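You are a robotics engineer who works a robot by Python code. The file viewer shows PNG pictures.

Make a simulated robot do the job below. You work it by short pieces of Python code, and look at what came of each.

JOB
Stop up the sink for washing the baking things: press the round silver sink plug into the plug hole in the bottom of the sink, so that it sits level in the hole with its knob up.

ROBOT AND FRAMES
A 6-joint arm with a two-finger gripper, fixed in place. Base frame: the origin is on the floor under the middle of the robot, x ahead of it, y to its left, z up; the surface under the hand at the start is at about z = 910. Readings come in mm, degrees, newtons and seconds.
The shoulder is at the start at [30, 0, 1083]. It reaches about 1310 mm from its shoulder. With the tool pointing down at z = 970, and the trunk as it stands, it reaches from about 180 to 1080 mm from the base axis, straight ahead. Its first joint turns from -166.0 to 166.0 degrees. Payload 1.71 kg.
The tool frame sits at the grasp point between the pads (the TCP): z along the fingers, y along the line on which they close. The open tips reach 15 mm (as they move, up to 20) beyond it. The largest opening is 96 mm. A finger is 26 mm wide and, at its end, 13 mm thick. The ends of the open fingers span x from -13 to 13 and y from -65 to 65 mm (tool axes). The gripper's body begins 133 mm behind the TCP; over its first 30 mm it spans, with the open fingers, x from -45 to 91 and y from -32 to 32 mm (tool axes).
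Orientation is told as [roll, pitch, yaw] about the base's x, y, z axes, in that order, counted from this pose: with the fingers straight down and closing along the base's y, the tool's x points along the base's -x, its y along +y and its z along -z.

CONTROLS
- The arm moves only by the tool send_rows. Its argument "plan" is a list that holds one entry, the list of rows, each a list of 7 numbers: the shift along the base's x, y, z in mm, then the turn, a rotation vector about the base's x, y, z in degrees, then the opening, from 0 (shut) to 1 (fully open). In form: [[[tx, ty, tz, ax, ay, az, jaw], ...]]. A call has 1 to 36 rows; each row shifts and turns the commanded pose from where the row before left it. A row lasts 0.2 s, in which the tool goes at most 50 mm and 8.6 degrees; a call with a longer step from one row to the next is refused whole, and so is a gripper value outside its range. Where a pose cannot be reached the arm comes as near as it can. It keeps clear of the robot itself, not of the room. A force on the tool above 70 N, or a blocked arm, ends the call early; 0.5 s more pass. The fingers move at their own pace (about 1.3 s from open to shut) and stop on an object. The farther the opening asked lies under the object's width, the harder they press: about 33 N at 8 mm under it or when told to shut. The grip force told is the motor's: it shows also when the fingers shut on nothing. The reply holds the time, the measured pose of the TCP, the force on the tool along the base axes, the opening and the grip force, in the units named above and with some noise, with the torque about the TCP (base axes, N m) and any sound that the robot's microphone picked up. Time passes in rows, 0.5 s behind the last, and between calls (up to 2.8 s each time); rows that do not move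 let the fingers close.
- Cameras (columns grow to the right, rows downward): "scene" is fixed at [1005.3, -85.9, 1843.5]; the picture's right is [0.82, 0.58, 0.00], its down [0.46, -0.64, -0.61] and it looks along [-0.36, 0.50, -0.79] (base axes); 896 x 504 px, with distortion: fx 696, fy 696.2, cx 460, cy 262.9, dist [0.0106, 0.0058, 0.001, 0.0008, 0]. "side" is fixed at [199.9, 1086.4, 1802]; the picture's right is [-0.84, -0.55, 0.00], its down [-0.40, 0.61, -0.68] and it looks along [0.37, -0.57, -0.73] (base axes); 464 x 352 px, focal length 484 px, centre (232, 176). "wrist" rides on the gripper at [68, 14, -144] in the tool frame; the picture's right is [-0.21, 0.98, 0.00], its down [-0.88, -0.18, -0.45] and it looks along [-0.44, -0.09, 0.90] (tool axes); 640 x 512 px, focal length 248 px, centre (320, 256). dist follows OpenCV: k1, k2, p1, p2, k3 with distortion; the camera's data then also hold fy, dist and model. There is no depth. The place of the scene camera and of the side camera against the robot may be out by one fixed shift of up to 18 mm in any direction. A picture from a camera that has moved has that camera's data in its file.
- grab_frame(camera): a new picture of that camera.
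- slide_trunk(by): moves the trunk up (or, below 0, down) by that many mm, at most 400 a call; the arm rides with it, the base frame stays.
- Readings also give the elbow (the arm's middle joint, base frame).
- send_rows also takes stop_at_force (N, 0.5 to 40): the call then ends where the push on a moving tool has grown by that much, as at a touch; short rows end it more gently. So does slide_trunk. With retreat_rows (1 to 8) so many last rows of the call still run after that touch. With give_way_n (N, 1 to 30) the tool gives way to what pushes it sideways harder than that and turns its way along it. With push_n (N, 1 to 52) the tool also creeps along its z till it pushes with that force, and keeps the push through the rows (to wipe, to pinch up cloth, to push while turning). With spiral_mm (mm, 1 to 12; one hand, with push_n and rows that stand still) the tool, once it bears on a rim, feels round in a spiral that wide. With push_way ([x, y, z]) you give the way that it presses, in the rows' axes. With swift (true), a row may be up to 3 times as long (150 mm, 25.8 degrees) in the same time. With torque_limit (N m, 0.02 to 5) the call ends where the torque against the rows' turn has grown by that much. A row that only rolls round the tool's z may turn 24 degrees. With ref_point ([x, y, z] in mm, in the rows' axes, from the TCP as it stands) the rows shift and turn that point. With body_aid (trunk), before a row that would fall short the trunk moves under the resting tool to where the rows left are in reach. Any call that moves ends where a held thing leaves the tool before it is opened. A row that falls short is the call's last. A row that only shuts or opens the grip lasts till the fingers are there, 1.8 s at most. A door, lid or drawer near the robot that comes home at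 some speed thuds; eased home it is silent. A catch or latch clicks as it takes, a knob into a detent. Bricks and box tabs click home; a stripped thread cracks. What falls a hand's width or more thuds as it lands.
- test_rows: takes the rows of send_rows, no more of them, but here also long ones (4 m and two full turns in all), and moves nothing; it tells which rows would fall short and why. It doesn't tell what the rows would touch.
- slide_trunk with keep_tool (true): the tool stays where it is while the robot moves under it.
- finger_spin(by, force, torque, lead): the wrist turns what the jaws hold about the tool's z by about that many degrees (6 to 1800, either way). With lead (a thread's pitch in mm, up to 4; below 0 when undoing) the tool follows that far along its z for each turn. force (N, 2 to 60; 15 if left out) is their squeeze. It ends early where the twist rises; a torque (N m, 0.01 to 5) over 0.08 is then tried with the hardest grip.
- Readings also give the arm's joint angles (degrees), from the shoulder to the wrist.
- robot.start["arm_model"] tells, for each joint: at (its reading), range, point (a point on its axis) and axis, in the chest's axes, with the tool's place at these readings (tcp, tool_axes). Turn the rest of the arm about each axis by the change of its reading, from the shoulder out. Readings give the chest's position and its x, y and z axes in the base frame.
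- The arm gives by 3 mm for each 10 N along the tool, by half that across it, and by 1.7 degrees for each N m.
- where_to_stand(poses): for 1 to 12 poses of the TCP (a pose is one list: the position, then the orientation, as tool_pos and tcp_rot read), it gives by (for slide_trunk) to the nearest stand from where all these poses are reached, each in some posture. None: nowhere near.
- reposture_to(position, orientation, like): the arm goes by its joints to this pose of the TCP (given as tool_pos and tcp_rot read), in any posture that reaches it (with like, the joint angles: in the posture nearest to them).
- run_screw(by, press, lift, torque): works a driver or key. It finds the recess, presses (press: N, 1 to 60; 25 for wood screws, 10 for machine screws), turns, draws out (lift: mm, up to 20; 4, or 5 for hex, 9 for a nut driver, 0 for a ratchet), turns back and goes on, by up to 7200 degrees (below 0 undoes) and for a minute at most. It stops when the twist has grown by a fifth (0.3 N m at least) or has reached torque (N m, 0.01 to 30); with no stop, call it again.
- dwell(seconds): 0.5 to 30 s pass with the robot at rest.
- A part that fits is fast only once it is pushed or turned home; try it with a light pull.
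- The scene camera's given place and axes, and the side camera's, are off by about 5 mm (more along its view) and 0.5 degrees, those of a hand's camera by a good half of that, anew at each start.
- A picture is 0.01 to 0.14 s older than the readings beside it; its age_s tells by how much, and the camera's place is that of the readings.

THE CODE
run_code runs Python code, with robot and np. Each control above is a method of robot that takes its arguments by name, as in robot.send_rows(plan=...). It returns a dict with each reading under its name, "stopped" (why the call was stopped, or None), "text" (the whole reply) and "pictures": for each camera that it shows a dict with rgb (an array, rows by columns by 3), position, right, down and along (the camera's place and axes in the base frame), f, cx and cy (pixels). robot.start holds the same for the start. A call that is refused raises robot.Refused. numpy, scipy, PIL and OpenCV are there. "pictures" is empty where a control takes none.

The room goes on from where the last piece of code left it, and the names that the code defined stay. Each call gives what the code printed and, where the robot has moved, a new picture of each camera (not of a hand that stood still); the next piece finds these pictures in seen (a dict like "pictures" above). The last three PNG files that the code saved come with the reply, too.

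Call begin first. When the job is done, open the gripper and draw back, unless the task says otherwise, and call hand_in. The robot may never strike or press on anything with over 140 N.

Request:
begin()

```text
The code runs in /workdir/runs/start0.
time: 0.0
tool_pos: [363.3, 450.8, 1170.4]
tcp_rot: [0.1, 0.1, 0.0]
force: [-0.3, 0.3, -0.2]
ft_torque: [-0.02, -0.01, -0.02]
finger_gap: 96.1
grasp_force: 0.0
joint angles: [-55.4, 1.5, 0.0, 109.5, -0.6, 89.5, 55.4]
elbow: [34.3, 9.4, 1583.0]
trunk travel left (down, up): [-250.0, 140.0]
chest position: [16.4, 0.1, 1082.6]
chest axes: [[0.9999, -0.0002, -0.0156], [0.0002, 1.0, -0.0001], [0.0156, 0.0001, 0.9999]]
at 0 s; pictures: scene, wrist, side
```

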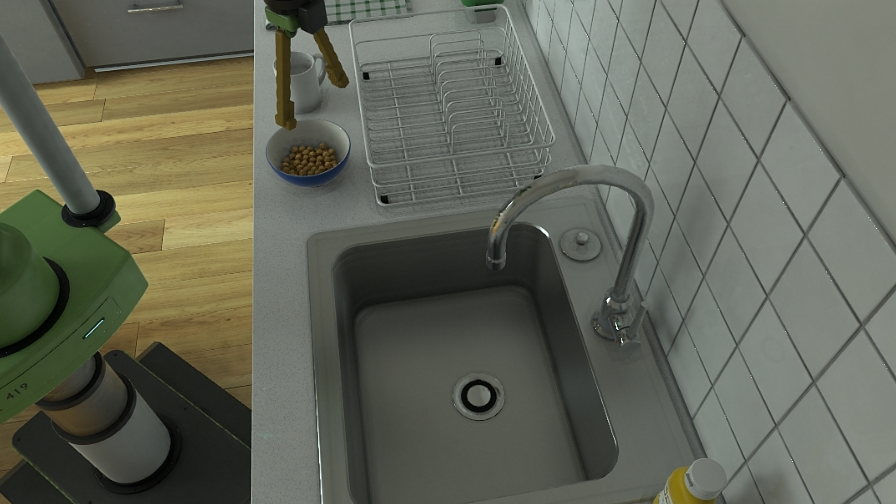

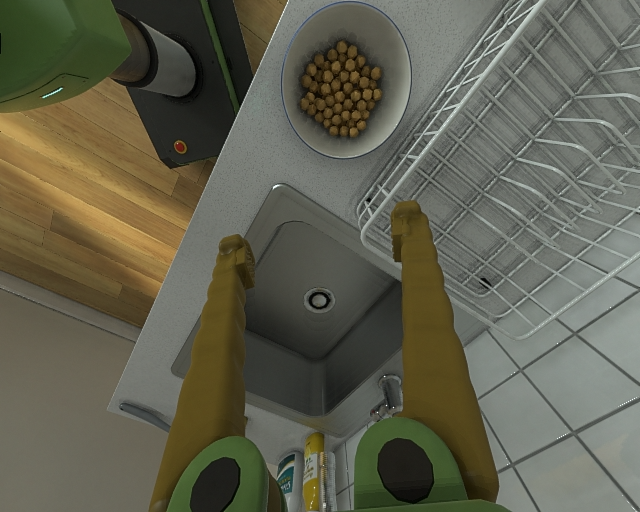

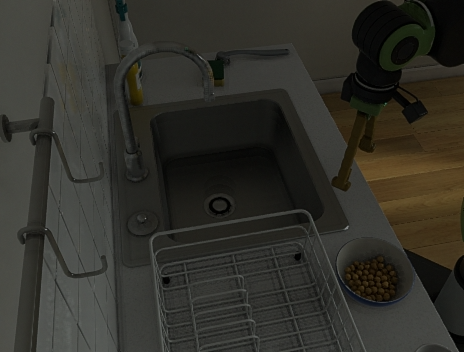

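```python
import numpy as np, cv2
from PIL import Image
print(robot.start.keys())
P=robot.start['pictures']
for k,v in P.items():
    print(k,{a:(b if a!='rgb' else b.shape) for a,b in v.items()})
print(robot.start['arm_model'])
def crop(pic,box,s,name,gain=1.0):
    im=pic['rgb'] if isinstance(pic,dict) else pic
    x0,y0,x1,y1=box
    c=np.clip(im[y0:y1,x0:x1].astype(float)*gain,0,255).astype(np.uint8)
    c=cv2.resize(c,None,fx=s,fy=s,interpolation=cv2.INTER_CUBIC)
    Image.fromarray(c).save(name)
crop(P['scene'],(520,180,680,360),6,'a.png',1.3)
crop(P['scene'],(430,350,530,440),10,'b.png',1.3)
crop(P['side'],(100,150,260,260),6,'c.png',2.5)
```

```text
dict_keys(['stopped', 'text', 'time', 'tool_pos', 'tcp_rot', 'force', 'ft_torque', 'finger_gap', 'grasp_force', 'joint angles', 'elbow', 'trunk travel left (down, up)', 'chest position', 'chest axes', 'pictures', 'arm_model'])
scene {'position': array([1005.3,  -85.9, 1843.5]), 'right': array([0.8157, 0.5784, 0.    ]), 'down': array([ 0.4564, -0.6436, -0.6144]), 'along': array([-0.3554,  0.5012, -0.789 ]), 'f': 696.0, 'cx': 460.0, 'cy': 262.9, 'fy': 696.2, 'dist': array([0.0106, 0.0058, 0.001 , 0.0008, 0.    ]), 'model': 'radial', 'age_s': 0.043, 'rgb': (504, 896, 3)}
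wrist {'position': array([ 294.6,  466. , 1314.4]), 'right': array([0.207 , 0.9783, 0.0014]), 'down': array([ 0.8764, -0.186 ,  0.4441]), 'along': array([ 0.4347, -0.0907, -0.896 ]), 'f': 248.5, 'cx': 320.0, 'cy': 256.0, 'age_s': 0.013, 'rgb': (512, 640, 3)}
side {'position': array([ 199.9, 1086.4, 1802. ]), 'right': array([-0.8368, -0.5474,  0.    ]), 'down': array([-0.3998,  0.6112, -0.6831]), 'along': array([ 0.374 , -0.5716, -0.7303]), 'f': 483.6, 'cx': 232.0, 'cy': 176.0, 'age_s': 0.026, 'rgb': (352, 464, 3)}
{'at': [-55.39, 1.47, 0.0, 109.53, -0.64, 89.46, 55.4], 'range': [[-164.0, 164.0], [-52.0, 84.0], [0.0, 0.0], [28.0, 167.0], [-164.0, 164.0], [-115.0, 115.0], [-172.0, 172.0]], 'point': [[15.9, -0.1, -177.4], [13.1, -0.1, 0.6], [13.0, 3.1, 150.3], [12.7, 10.5, 499.7], [261.7, 367.9, 349.5], [318.5, 450.2, 350.4], [320.4, 450.3, 285.5]], 'axis': [[0.0156, 0.0001, -0.9999], [0.0, 0.0, 0.0], [0.0, 0.0, 0.0], [0.0, 0.0, 0.0], [0.5679, 0.8231, 0.0089], [-0.8227, 0.5679, -0.0239], [0.03, 0.0014, -0.9996]], 'slides': [False, False, False, False, False, False, False], 'tcp': [326.0, 450.6, 98.5], 'tool_axes': [[-0.9996, 0.0, -0.03], [0.0, 1.0, 0.0014], [0.03, 0.0014, -0.9996]]}
at 0 s; pictures: a.png, b.png, c.png
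```

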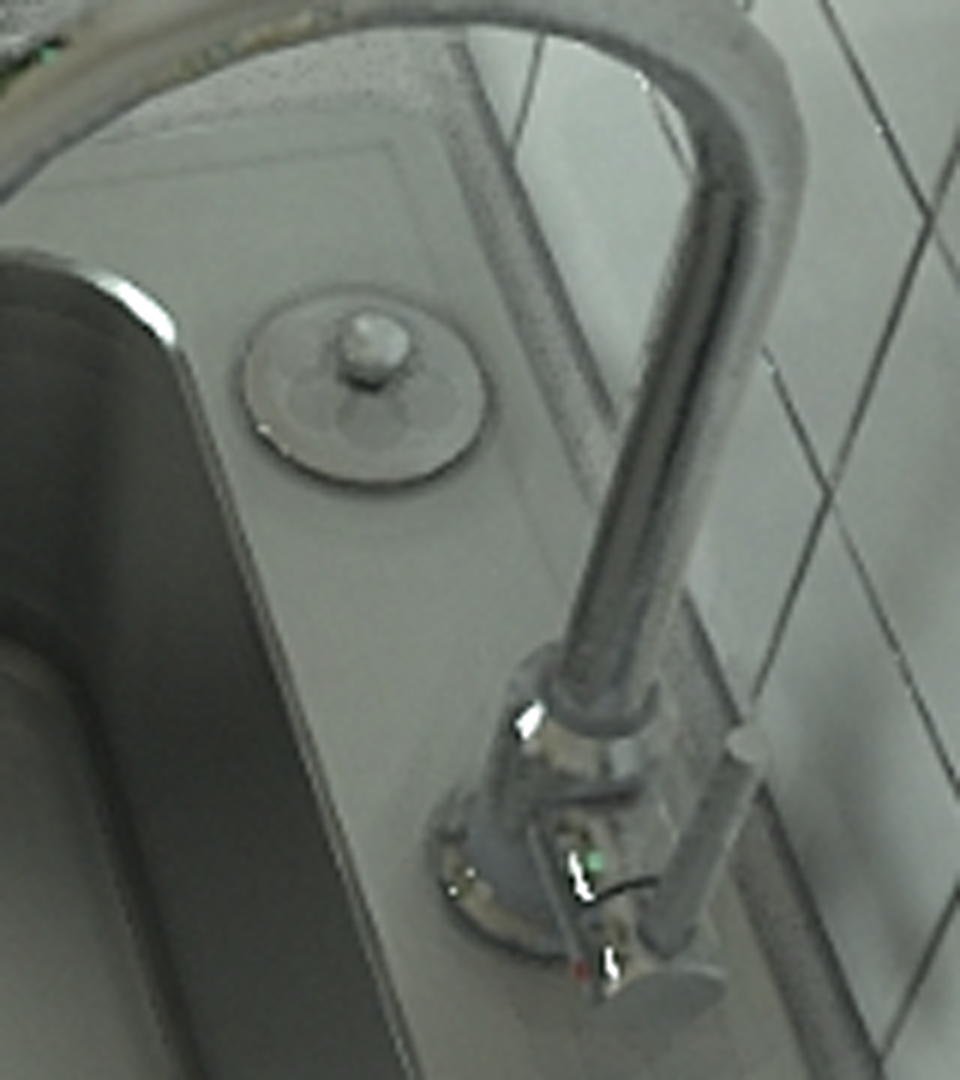

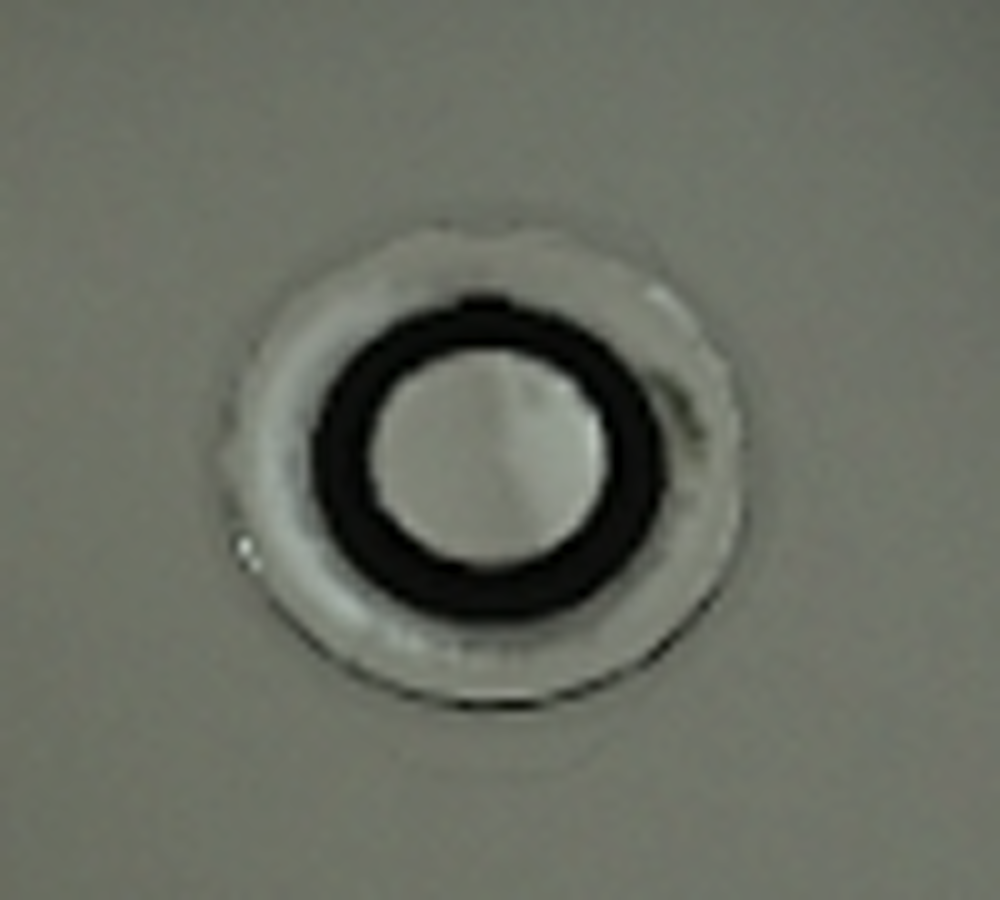

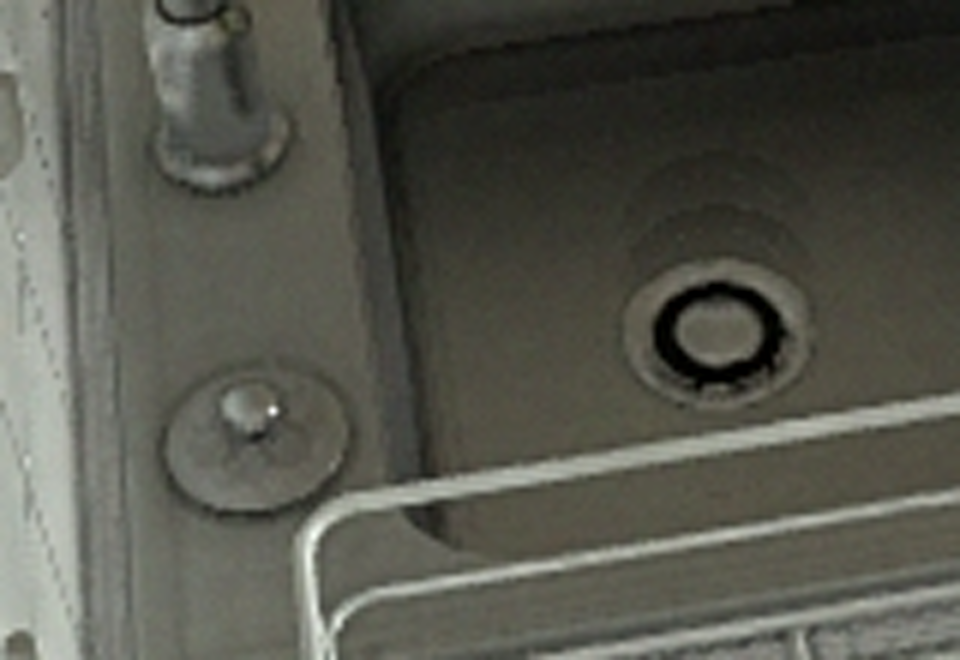

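```python
def ray(pic,u,v):
    fy=pic.get('fy',pic['f'])
    if 'dist' in pic and pic['dist'] is not None:
        K=np.array([[pic['f'],0,pic['cx']],[0,fy,pic['cy']],[0,0,1]])
        x,y=cv2.undistortPoints(np.array([[[u,v]]],float),K,np.array(pic['dist']))[0,0]
    else:
        x=(u-pic['cx'])/pic['f']; y=(v-pic['cy'])/fy
    d=x*np.array(pic['right'])+y*np.array(pic['down'])+np.array(pic['along'])
    return np.array(pic['position'],float),d/np.linalg.norm(d)
def onz(pic,u,v,z):
    o,d=ray(pic,u,v); return o+d*(z-o[2])/d[2]
def tri(*obs):
    A=np.zeros((3,3));b=np.zeros(3);R=[]
    for pic,u,v in obs:
        o,d=ray(pic,u,v);M=np.eye(3)-np.outer(d,d);A+=M;b+=M@o;R.append((o,M))
    p=np.linalg.solve(A,b)
    return p,[round(float(np.linalg.norm(M@(p-o))),1) for o,M in R]
def proj(pic,p):
    p=np.atleast_2d(np.array(p,float))-pic['position']
    x=p@pic['right']/(p@pic['along']); y=p@pic['down']/(p@pic['along'])
    if 'dist' in pic and pic['dist'] is not None:
        k1,k2,p1,p2,k3=pic['dist']; r2=x*x+y*y; g=1+k1*r2+k2*r2**2+k3*r2**3
        x,y=x*g+2*p1*x*y+p2*(r2+2*x*x), y*g+p1*(r2+2*y*y)+2*p2*x*y
    return np.stack([x*pic['f']+pic['cx'],y*pic.get('fy',pic['f'])+pic['cy']],-1)
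np.set_printoptions(precision=1,suppress=True)
S,W,D=P['scene'],P['wrist'],P['side']
print('hole',tri((S,478.8,396),(D,219.6,205.4),(W,319,300)))
print('hole',tri((S,478.8,396),(D,219.6,205.4)))
print('knob',tri((S,582.5,237.5),(D,141.5,218)))
print('disc',tri((S,581,244.7),(D,142.8,223)))
print('spout',tri((S,496,265),(D,209,100)))
print('tap base',tri((S,612,324),(D,137,174)))
print('tap top',tri((S,590,173),(D,165,46)))
for n,(u,v) in dict(a=(308,235),b=(597,195),c=(335,255),d=(545,225),e=(620,470),f=(345,500),wall1=(590,165),wall2=(700,440)).items():
    print(n,onz(S,u,v,910))
print('rack corner',tri((S,553,143),(D,152,238)))
print('rack corner',tri((S,371,166),(D,308,211)))
for p in [(561,245),(601,245)]: print(onz(S,*p,918))
for p in [(453,396),(505,396),(461,396),(497,396),(467,396),(491,396)]: print(onz(S,*p,740))
```

```text
hole (array([704.7, 381.8, 752.9]), [7.5, 2.4, 5.8])
hole (array([706.3, 383.9, 756.5]), [4.4, 4.4])
knob (array([736.9, 640.1, 952. ]), [3.5, 3.5])
disc (array([736.9, 639.7, 933.5]), [3.6, 3.6])
spout (array([ 719.8,  392.1, 1126.2]), [3.3, 3.3])
tap base (array([852.3, 529.2, 930. ]), [5.2, 5.2])
tap top (array([ 786.9,  456.4, 1277.4]), [12.9, 12.9])
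a [331.3 403.5 910. ]
b [698.7 781.8 910. ]
c [400.  397.1 910. ]
d [658.5 663.9 910. ]
e [973.5 339.8 910. ]
f [691.9  89.2 910. ]
wall1 [650.1 843.6 910. ]
wall2 [1045.3  444.6  910. ]
rack corner (array([ 626. ,  715.7, 1048.1]), [1.1, 1.1])
rack corner (array([ 409.6,  496.6, 1048.3]), [4.3, 4.3])
[707.5 634.3 918. ]
[763.5 674.  918. ]
[668.7 367.6 740. ]
[742.8 420.2 740. ]
[680.1 375.6 740. ]
[731.4 412.1 740. ]
[688.7 381.7 740. ]
[722.9 406.  740. ]
at 0 s; pictures: none, as the robot has not moved
```

```python
from scipy.spatial.transform import Rotation as Rot
R0=np.diag([-1.,1,-1])
def Rof(rpy): return Rot.from_euler('xyz',rpy,degrees=True).as_matrix()@R0
last=dict(robot.start)
nn=np.array([0.711,0.703,0]);nn/=np.linalg.norm(nn); tt=np.array([nn[1],-nn[0],0]); zz=np.array([0,0,1.])
def L(p): p=np.array(p); return np.array([p@tt,p@nn,p[2]])
def B(t,n,z): return t*tt+n*nn+z*zz
jaw=1.0
def rows_to(pos,rpy=None,j=None,step=30,astep=6,frm=None):
    p0,r0=(np.array(last['tool_pos']),last['tcp_rot']) if frm is None else frm
    d=np.array(pos,float)-p0
    rv=np.zeros(3) if rpy is None else Rot.from_matrix(Rof(rpy)@Rof(r0).T).as_rotvec(degrees=True)
    k=int(max(1,np.ceil(np.linalg.norm(d)/step),np.ceil(np.linalg.norm(rv)/astep)))
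    return [[*map(float,d/k),*map(float,rv/k),float(jaw if j is None else j)] for _ in range(k)]
def show(r):
    print({k:r.get(k) for k in ['stopped','time','tool_pos','tcp_rot','force','ft_torque','finger_gap','grasp_force','joint angles','elbow']}, 'L',L(r['tool_pos']))
def send(rows,quiet=False,**kw):
    global last,jaw
    r=robot.send_rows(plan=[rows],**kw); last=r; jaw=rows[-1][6]
    if not quiet: print(r['text'],'\nL',L(r['tool_pos']))
    return r
def go(pos,rpy=None,j=None,step=30,astep=6,quiet=False,**kw):
    return send(rows_to(pos,rpy,j,step,astep),quiet,**kw)
print(L(last['tool_pos']))
rows=rows_to(B(30,760,1170),[0,0,45])
print(robot.test_rows(plan=[rows])['text'])
r=send(rows)
```

```text
[ -65.1  575.3 1170.4]
would fall short: row 3, 4, 5, 6, 7, 8 (row 3: the arm would meet the robot's body; short by 3.0 mm and 1.0 degrees; another posture of the arm reaches the last pose; with body_aid the robot looks for a place from which the rows are in reach)
time: 1.9
tool_pos: [432.9, 473.3, 1170.9]
tcp_rot: [0.1, 0.0, 16.5]
force: [0.2, 1.0, 0.3]
ft_torque: [0.02, 0.03, -0.03]
finger_gap: 96.1
grasp_force: 0.1
joint angles: [-51.1, 8.1, 0.0, 108.7, -0.6, 89.3, 34.6]
elbow: [73.9, 53.9, 1576.6]
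out of reach, approached as far as the arm can: row 4 (row 4: the arm would meet the robot's body; short by 26.0 mm and 6.0 degrees)
joints allow a turn about the tool's z of: [130.0, -200.0]
trunk travel left (down, up): [-250.0, 140.0]
chest position: [16.3, -0.1, 1082.6]
chest axes: [[0.9999, -0.0001, -0.0155], [0.0001, 1.0, 0.0001], [0.0155, -0.0001, 0.9999]] 
L [ -32.2  640.6 1170.9]
at 2 s; pictures: scene, wrist, side
```

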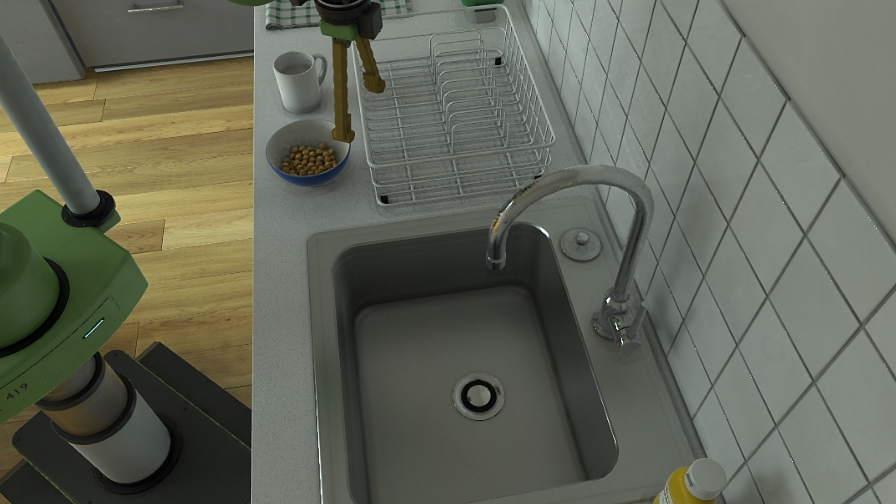

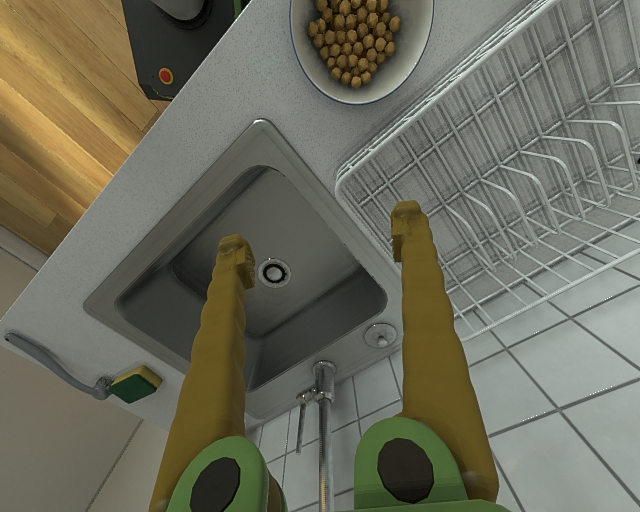

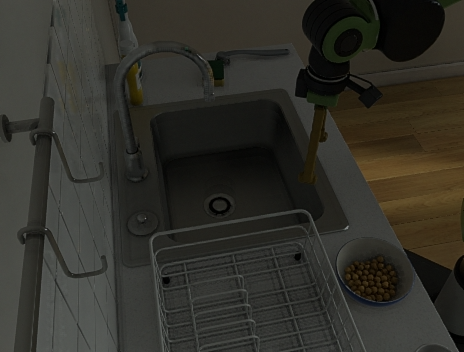

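```python
def test(pos,rpy,frm=None):
    return robot.test_rows(plan=[rows_to(pos,rpy,frm=frm)])['text']
for rpy in ([0,0,0],[0,-5,45],[0,-10,45],[0,-15,45],[0,-20,45],[0,-30,45]):
    print(rpy,test(B(30,760,1170),rpy))
for rpy in ([0,0,0],[0,0,-15],[0,-5,45],[0,-10,45],[0,-15,45],[0,-20,45]):
    print(rpy,robot.where_to_stand(poses=[[*B(63,974,940),*rpy],[*B(224,770,760),*rpy]])['text'])
crop(seen['side'],(280,0,464,200),5,'a.png',3)
crop(seen['wrist'],(280,290,420,430),7,'b.png',1.3)
```

```text
[0, 0, 0] would fall short: row 1, 2, 3, 4, 5 (row 1: the arm would meet the robot's body; short by 26.0 mm and 3.0 degrees; another posture of the arm reaches the last pose; with body_aid the robot looks for a place from which the rows are in reach)
[0, -5, 45] would fall short: row 1, 2, 3, 4, 5 (row 1: the arm would meet the robot's body; short by 26.0 mm and 6.0 degrees; another posture of the arm reaches the last pose; with body_aid the robot looks for a place from which the rows are in reach)
[0, -10, 45] would fall short: row 1, 2, 3, 4, 5, 6 (row 1: the arm would meet the robot's body; short by 20.0 mm and 4.0 degrees; the last pose is in reach with the trunk moved by 50.0 mm; with body_aid the robot looks for a place from which the rows are in reach)
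[0, -15, 45] would fall short: row 1, 2, 3, 4, 5, 6 (row 1: the arm would meet the robot's body; short by 20.0 mm and 5.0 degrees; the last pose is in reach with the trunk moved by 100.0 mm; with body_aid the robot looks for a place from which the rows are in reach)
[0, -20, 45] would fall short: row 1, 2, 3, 4, 5, 6 (row 1: the arm would meet the robot's body; short by 17.0 mm and 4.0 degrees; the last pose is in reach with the trunk moved by 100.0 mm; with body_aid the robot looks for a place from which the rows are in reach)
[0, -30, 45] would fall short: row 7 (row 7: the arm would meet the robot's body; short by 17.0 mm and 5.0 degrees; the last pose is in reach with the trunk moved by -50.0 mm; with body_aid the robot looks for a place from which the rows are in reach)
[0, 0, 0] by: 0.0
[0, 0, -15] by: 0.0
[0, -5, 45] by: 0.0
[0, -10, 45] by: 0.0
[0, -15, 45] by: 0.0
[0, -20, 45] by: 0.0
at 2 s; pictures: scene, wrist, side, a.png, b.png
```

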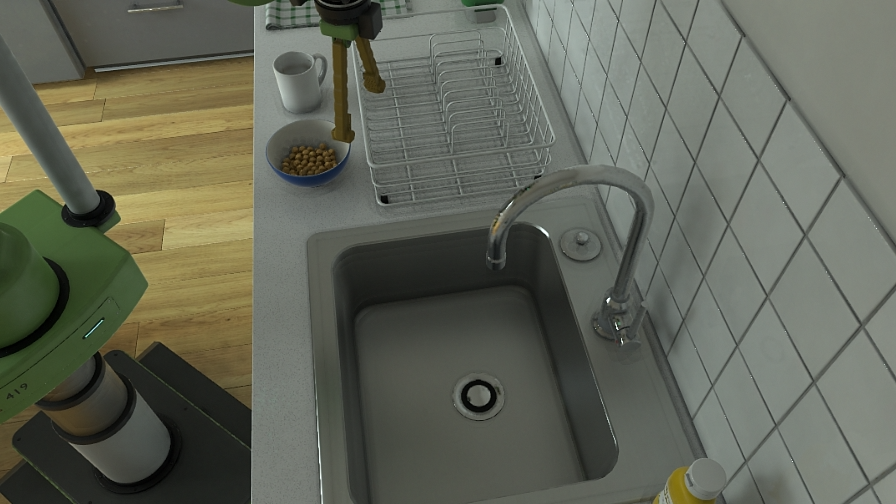

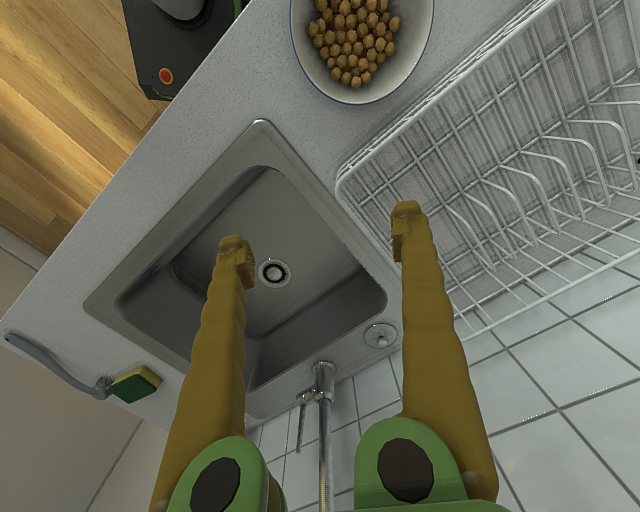

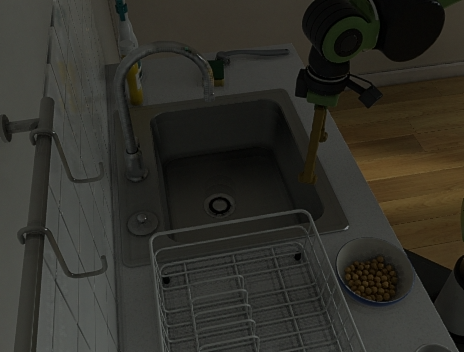

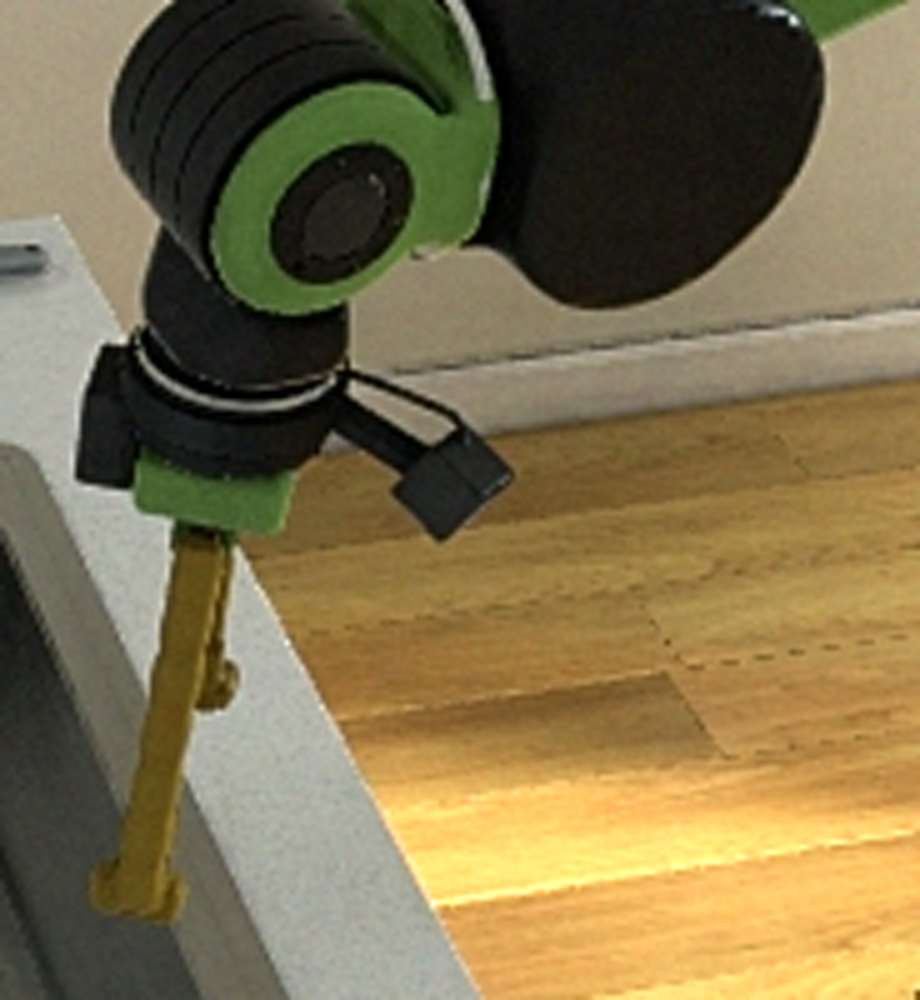

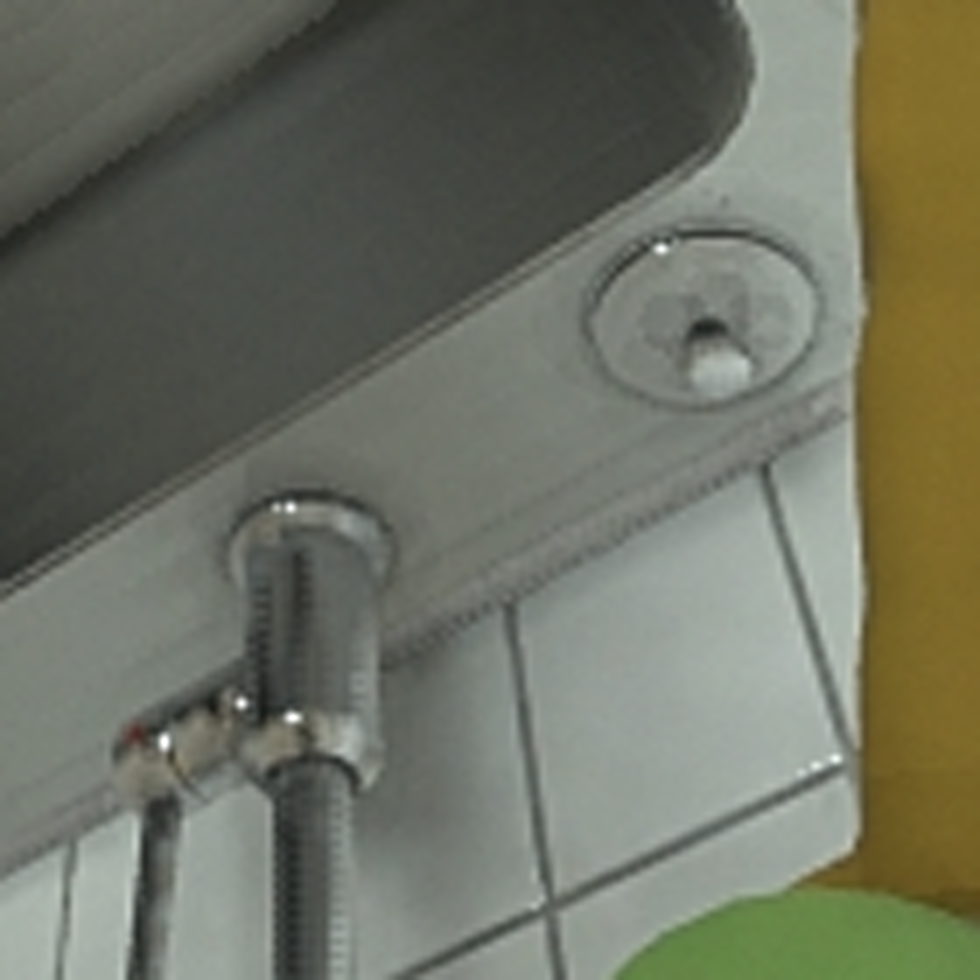

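```python
def path(wps,j=None,step=30,astep=6):
    rows=[];frm=(np.array(last['tool_pos']),last['tcp_rot'])
    for p,rpy in wps:
        rows+=rows_to(p,rpy,j,step,astep,frm=frm); frm=(np.array(p),rpy)
    return rows
def tp(wps,step=50): return robot.test_rows(plan=[path(wps,step=step,astep=8.5)])['text']
p0=np.array(last['tool_pos']); r0=last['tcp_rot']
for d in ([30,0,0],[0,30,0],[0,-30,0],[-30,0,0],[0,0,30],[0,0,-30],[30,-30,0],[60,-60,0],[60,0,-60]):
    print(d,tp([(p0+d,r0)],15))
print('mast',tri((S,88,208),(W,160,30)), onz(S,88,208,950), onz(S,88,208,1083))
```

```text
[30, 0, 0] would fall short: row 1, 2 (row 1: the arm would meet the robot's body; short by 14.0 mm and 0.0 degrees; the last pose is in reach with the trunk moved by -100.0 mm; with body_aid the robot looks for a place from which the rows are in reach)
[0, 30, 0] would fall short: row 1, 2 (row 1: the arm would meet the robot's body; short by 13.0 mm and 0.0 degrees; the last pose is in reach with the trunk moved by -100.0 mm; with body_aid the robot looks for a place from which the rows are in reach)
[0, -30, 0] every row is in reach
[-30, 0, 0] every row is in reach
[0, 0, 30] every row is in reach
[0, 0, -30] would fall short: row 1, 2 (row 1: the arm would meet the robot's body; short by 11.0 mm and 0.0 degrees; the last pose is in reach with the trunk moved by -50.0 mm; with body_aid the robot looks for a place from which the rows are in reach)
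[30, -30, 0] every row is in reach
[60, -60, 0] every row is in reach
[60, 0, -60] would fall short: row 1, 2, 3, 4, 5, 6 (row 1: the arm would meet the robot's body; short by 12.0 mm and 0.0 degrees; the last pose is in reach with the trunk moved by 50.0 mm; with body_aid the robot looks for a place from which the rows are in reach)
mast (array([ 90. , 245. , 942.1]), [77.4, 77.4]) [  8.  207.9 950. ] [ 156.5  164.2 1083. ]
at 2 s; pictures: scene, wrist, side
```

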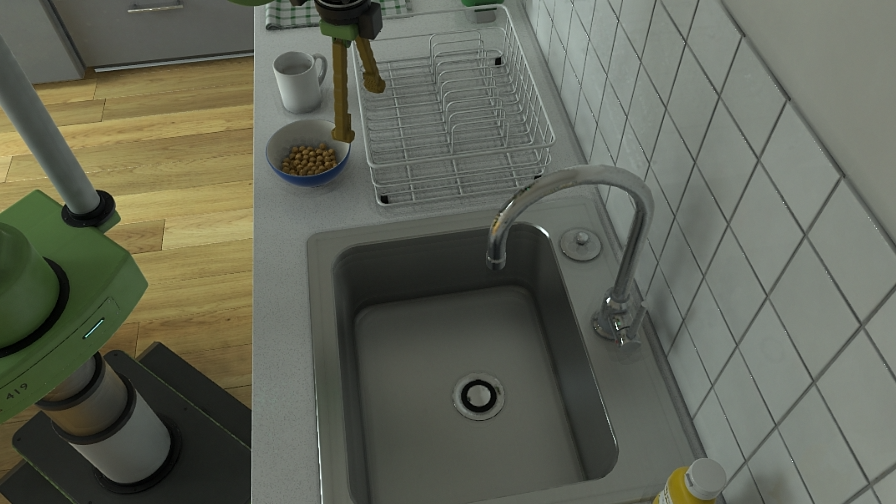

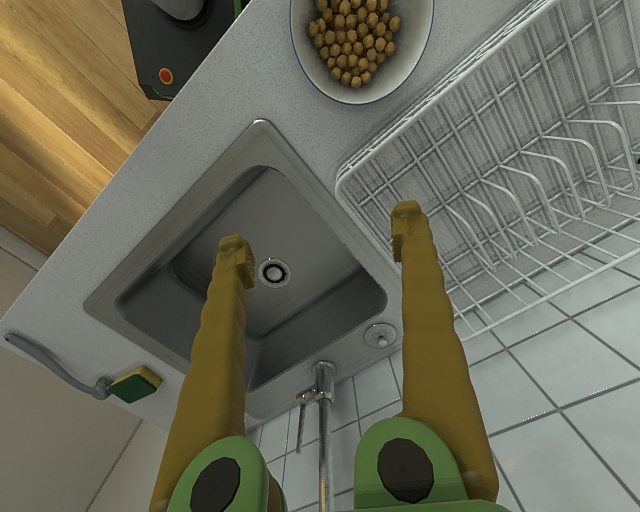

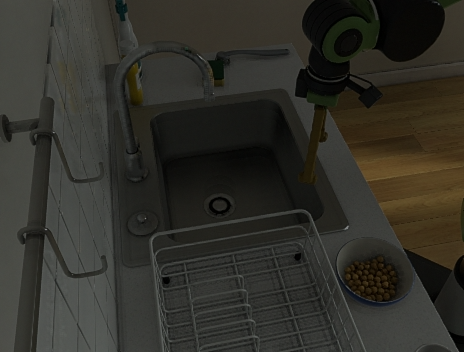

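```python
for rpy in ([0,0,45],[0,-10,45],[0,-15,45],[0,-20,45],[0,0,0]):
    print(rpy,tp([(B(70,640,1170),r0),(B(70,700,1170),rpy),(B(65,900,1100),rpy),(B(63,974,1030),rpy),(B(63,974,930),rpy)]))
for rpy in ([0,0,45],[0,-10,45],[0,-15,45],[0,-20,45],[0,0,0]):
    print(rpy,tp([(B(70,640,1170),r0),(B(100,700,1100),rpy),(B(110,720,850),rpy),(B(224,770,790),rpy),(B(224,770,740),rpy)]))
W2=seen['wrist']
print('hole',L(tri((W,319,300),(W2,274.5,272.5))[0]), L(tri((S,478.8,396),(W,319,300),(W2,274.5,272.5))[0]))
print('disc',L(tri((S,581,244.7),(W2,380.5,335.5))[0]),L(tri((S,581,244.7),(D,142.8,223),(W2,380.5,335.5))[0]))
```

```text
[0, 0, 45] would fall short: row 6, 7, 8, 9, 10, 11, 12, 13, 14, 15, 16, 17 (row 6: the arm would meet the robot's body; short by 14.0 mm and 7.0 degrees; another posture of the arm reaches the last pose; with body_aid the robot looks for a place from which the rows are in reach)
[0, -10, 45] would fall short: row 8, 9, 10, 11, 12, 13, 14, 15, 16, 17 (row 8: the arm would meet the robot's body; short by 31.0 mm and 0.0 degrees; another posture of the arm reaches the last pose; with body_aid the robot looks for a place from which the rows are in reach)
[0, -15, 45] would fall short: row 8, 9, 10, 11, 12, 13, 14, 15, 16, 17 (row 8: the arm would meet the robot's body; short by 11.0 mm and 0.0 degrees; another posture of the arm reaches the last pose; with body_aid the robot looks for a place from which the rows are in reach)
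[0, -20, 45] would fall short: row 10, 11, 12, 13, 14, 15, 16, 17, 18 (row 10: the arm would meet the robot's body; short by 36.0 mm and 0.0 degrees; another posture of the arm reaches the last pose; with body_aid the robot looks for a place from which the rows are in reach)
[0, 0, 0] would fall short: row 5, 6, 7, 8, 9, 10, 11, 12, 13, 14, 15 (row 5: the arm would meet the robot's body; short by 29.0 mm and 8.0 degrees; another posture of the arm reaches the last pose; with body_aid the robot looks for a place from which the rows are in reach)
[0, 0, 45] every row is in reach
[0, -10, 45] every row is in reach
[0, -15, 45] every row is in reach
[0, -20, 45] every row is in reach
[0, 0, 0] every row is in reach
hole [223.4 765.  750.2] [223.5 769.4 749.4]
disc [ 65.2 971.7 926.5] [ 65.7 971.  927.6]
at 2 s; pictures: scene, wrist, side
```

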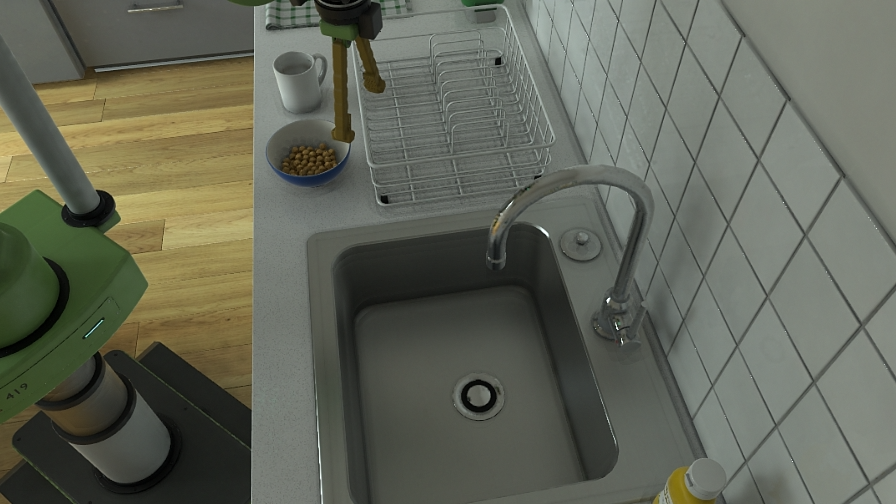

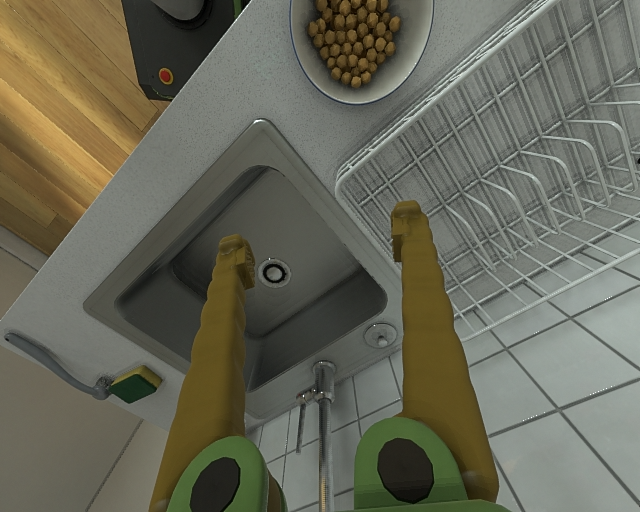

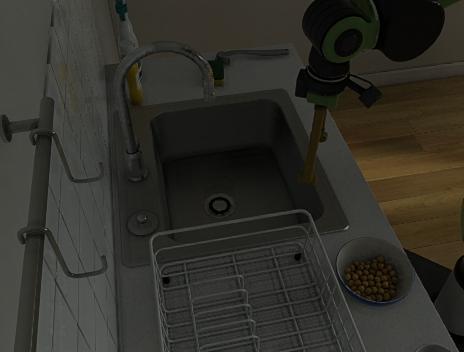

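```python
import time
t0=time.time()
for rpy in ([0,0,45],[0,-10,45],[0,-15,45],[0,-20,45]):
    print(rpy,tp([(B(70,640,1170),r0),(B(110,700,1100),rpy),(B(110,750,980),rpy),(B(110,900,980),rpy),(B(63,974,980),rpy),(B(63,974,930),rpy)]))
print(time.time()-t0)
rpy=[0,-15,45]
for z in (1100,1000,950):
    s=''
    for n in (700,750,800,850,900,950,974):
        s+=' %d:%s'%(n,robot.where_to_stand(poses=[[*B(64,n,z),*rpy]])['text'])
    print(z,s)
print(time.time()-t0)
```

```text
[0, 0, 45] every row is in reach
[0, -10, 45] every row is in reach
[0, -15, 45] every row is in reach
[0, -20, 45] every row is in reach
0.8340036869049072
1100  700:by: -100.0 750:by: 0.0 800:by: 0.0 850:by: 0.0 900:by: 0.0 950:by: 100.0 974:by: 100.0
1000  700:by: 0.0 750:by: 0.0 800:by: 0.0 850:by: 0.0 900:by: 0.0 950:by: 100.0 974:by: 100.0
950  700:by: 0.0 750:by: 0.0 800:by: 0.0 850:by: 0.0 900:by: 0.0 950:by: 0.0 974:by: 0.0
3.9200665950775146
at 2 s; pictures: scene, wrist, side
```

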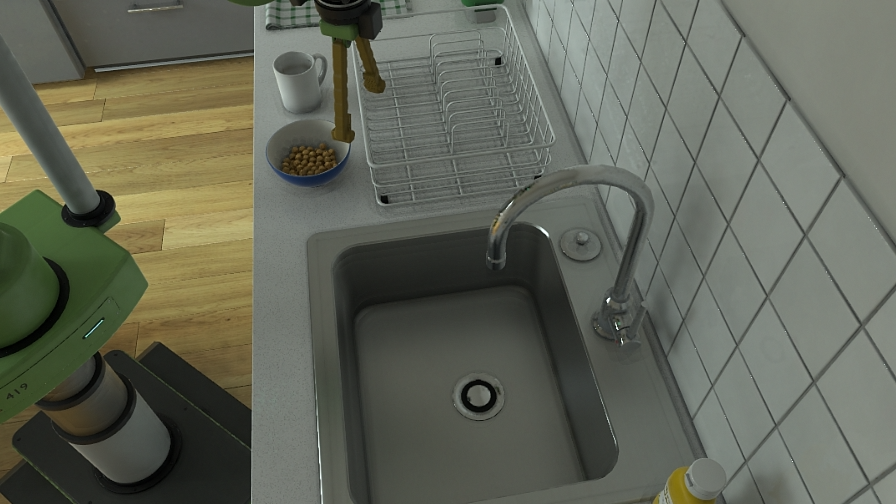

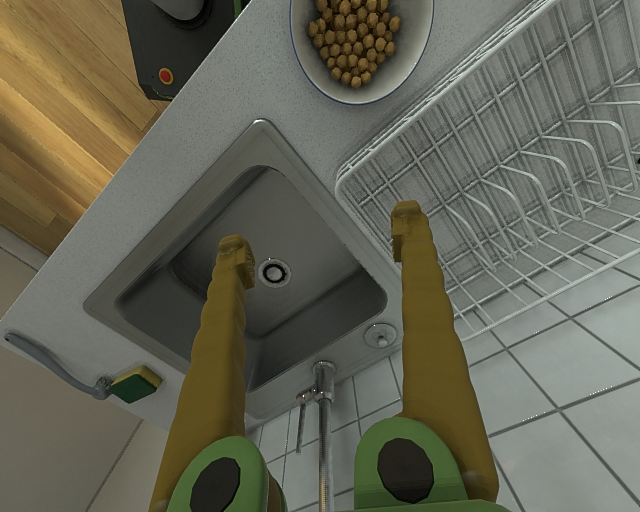

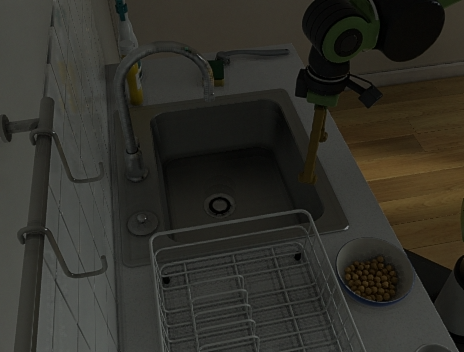

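```python
def safe(wps,j=None,step=30,astep=6,**kw):
    rows=path(wps,j,step,astep)
    t=robot.test_rows(plan=[rows])['text']
    if not t.startswith('every row'):
        print('NOT SENT:',t); return None
    return send(rows,**kw)
RP=[0,-10,45]
r=safe([(B(70,630,1170),r0),(B(110,680,1100),RP),(B(110,710,1000),RP)],step=25)
```

```text
time: 5.6
tool_pos: [584.1, 419.0, 999.5]
tcp_rot: [-0.2, -9.9, 45.0]
force: [0.4, 0.3, 0.3]
ft_torque: [-0.01, -0.04, 0.0]
finger_gap: 96.1
grasp_force: 0.0
joint angles: [-37.7, 21.1, 0.0, 129.3, 0.6, 79.4, -7.4]
elbow: [171.9, 111.5, 1550.1]
joints allow a turn about the tool's z of: [180.0, -160.0]
trunk travel left (down, up): [-250.0, 140.0]
chest position: [16.4, 0.1, 1082.6]
chest axes: [[0.9999, -0.0001, -0.0156], [0.0001, 1.0, -0.0001], [0.0156, 0.0001, 0.9999]] 
L [112.7 709.9 999.5]
at 6 s; pictures: scene, wrist, side
```

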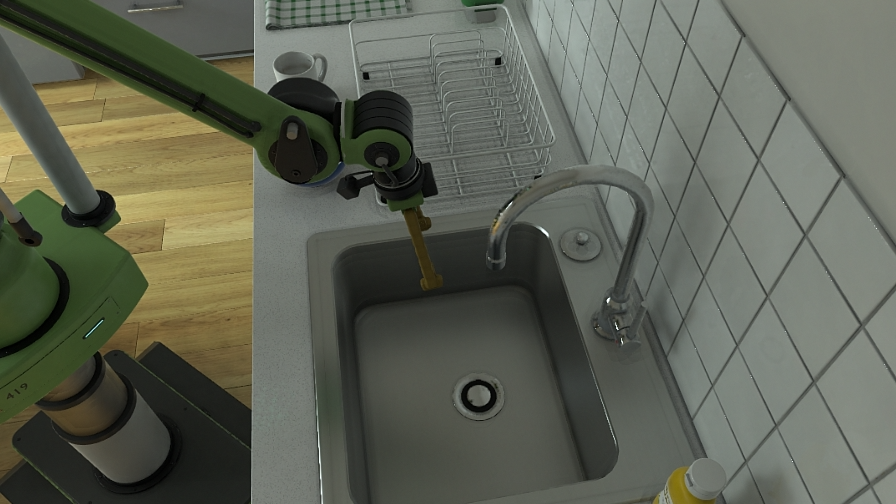

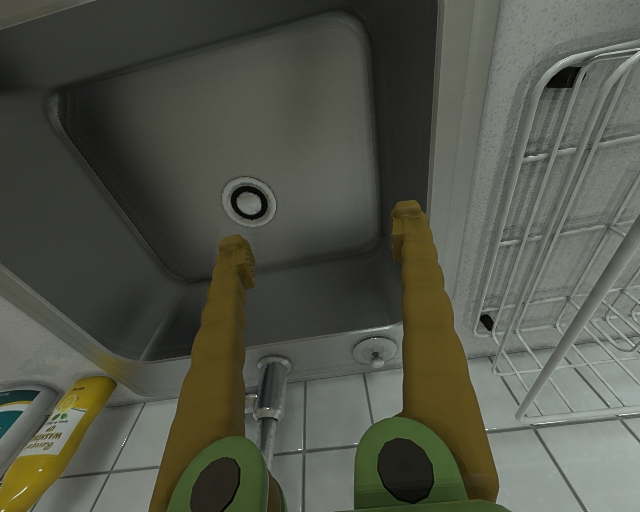

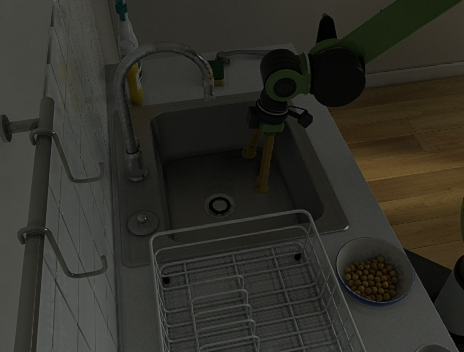

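```python
W3=seen['wrist']
r=safe([(B(92,800,985),RP),(B(80,890,975),RP)],step=20)
W4=robot.grab_frame(camera='wrist')['pictures']['wrist']
print(proj(W4,B(65,971,927)))
u,v=proj(W4,B(65,971,927))[0].astype(int)
crop(W4,(u-50,v-50,u+50,v+50),9,'a.png',1.3)
crop(W3,(340,320,410,390),12,'b.png',1.3)
crop(W3,(210,165,290,245),12,'c.png',1.3)
```

```text
time: 8.0
tool_pos: [688.1, 572.1, 975.1]
tcp_rot: [0.2, -10.2, 44.9]
force: [0.6, -0.5, -0.2]
ft_torque: [-0.01, -0.01, 0.01]
finger_gap: 96.1
grasp_force: 0.0
joint angles: [-41.5, 39.4, 0.0, 120.7, 0.2, 79.2, -3.5]
elbow: [267.5, 209.4, 1470.0]
joints allow a turn about the tool's z of: [170.0, -160.0]
trunk travel left (down, up): [-250.0, 140.0]
chest position: [16.3, -0.1, 1082.6]
chest axes: [[0.9999, -0.0001, -0.0155], [0.0001, 1.0, 0.0001], [0.0155, -0.0001, 0.9999]] 
L [ 77.  891.5 975.1]
[[346.4 287.1]]
at 8 s; pictures: scene, wrist, side, a.png, b.png, c.png
```

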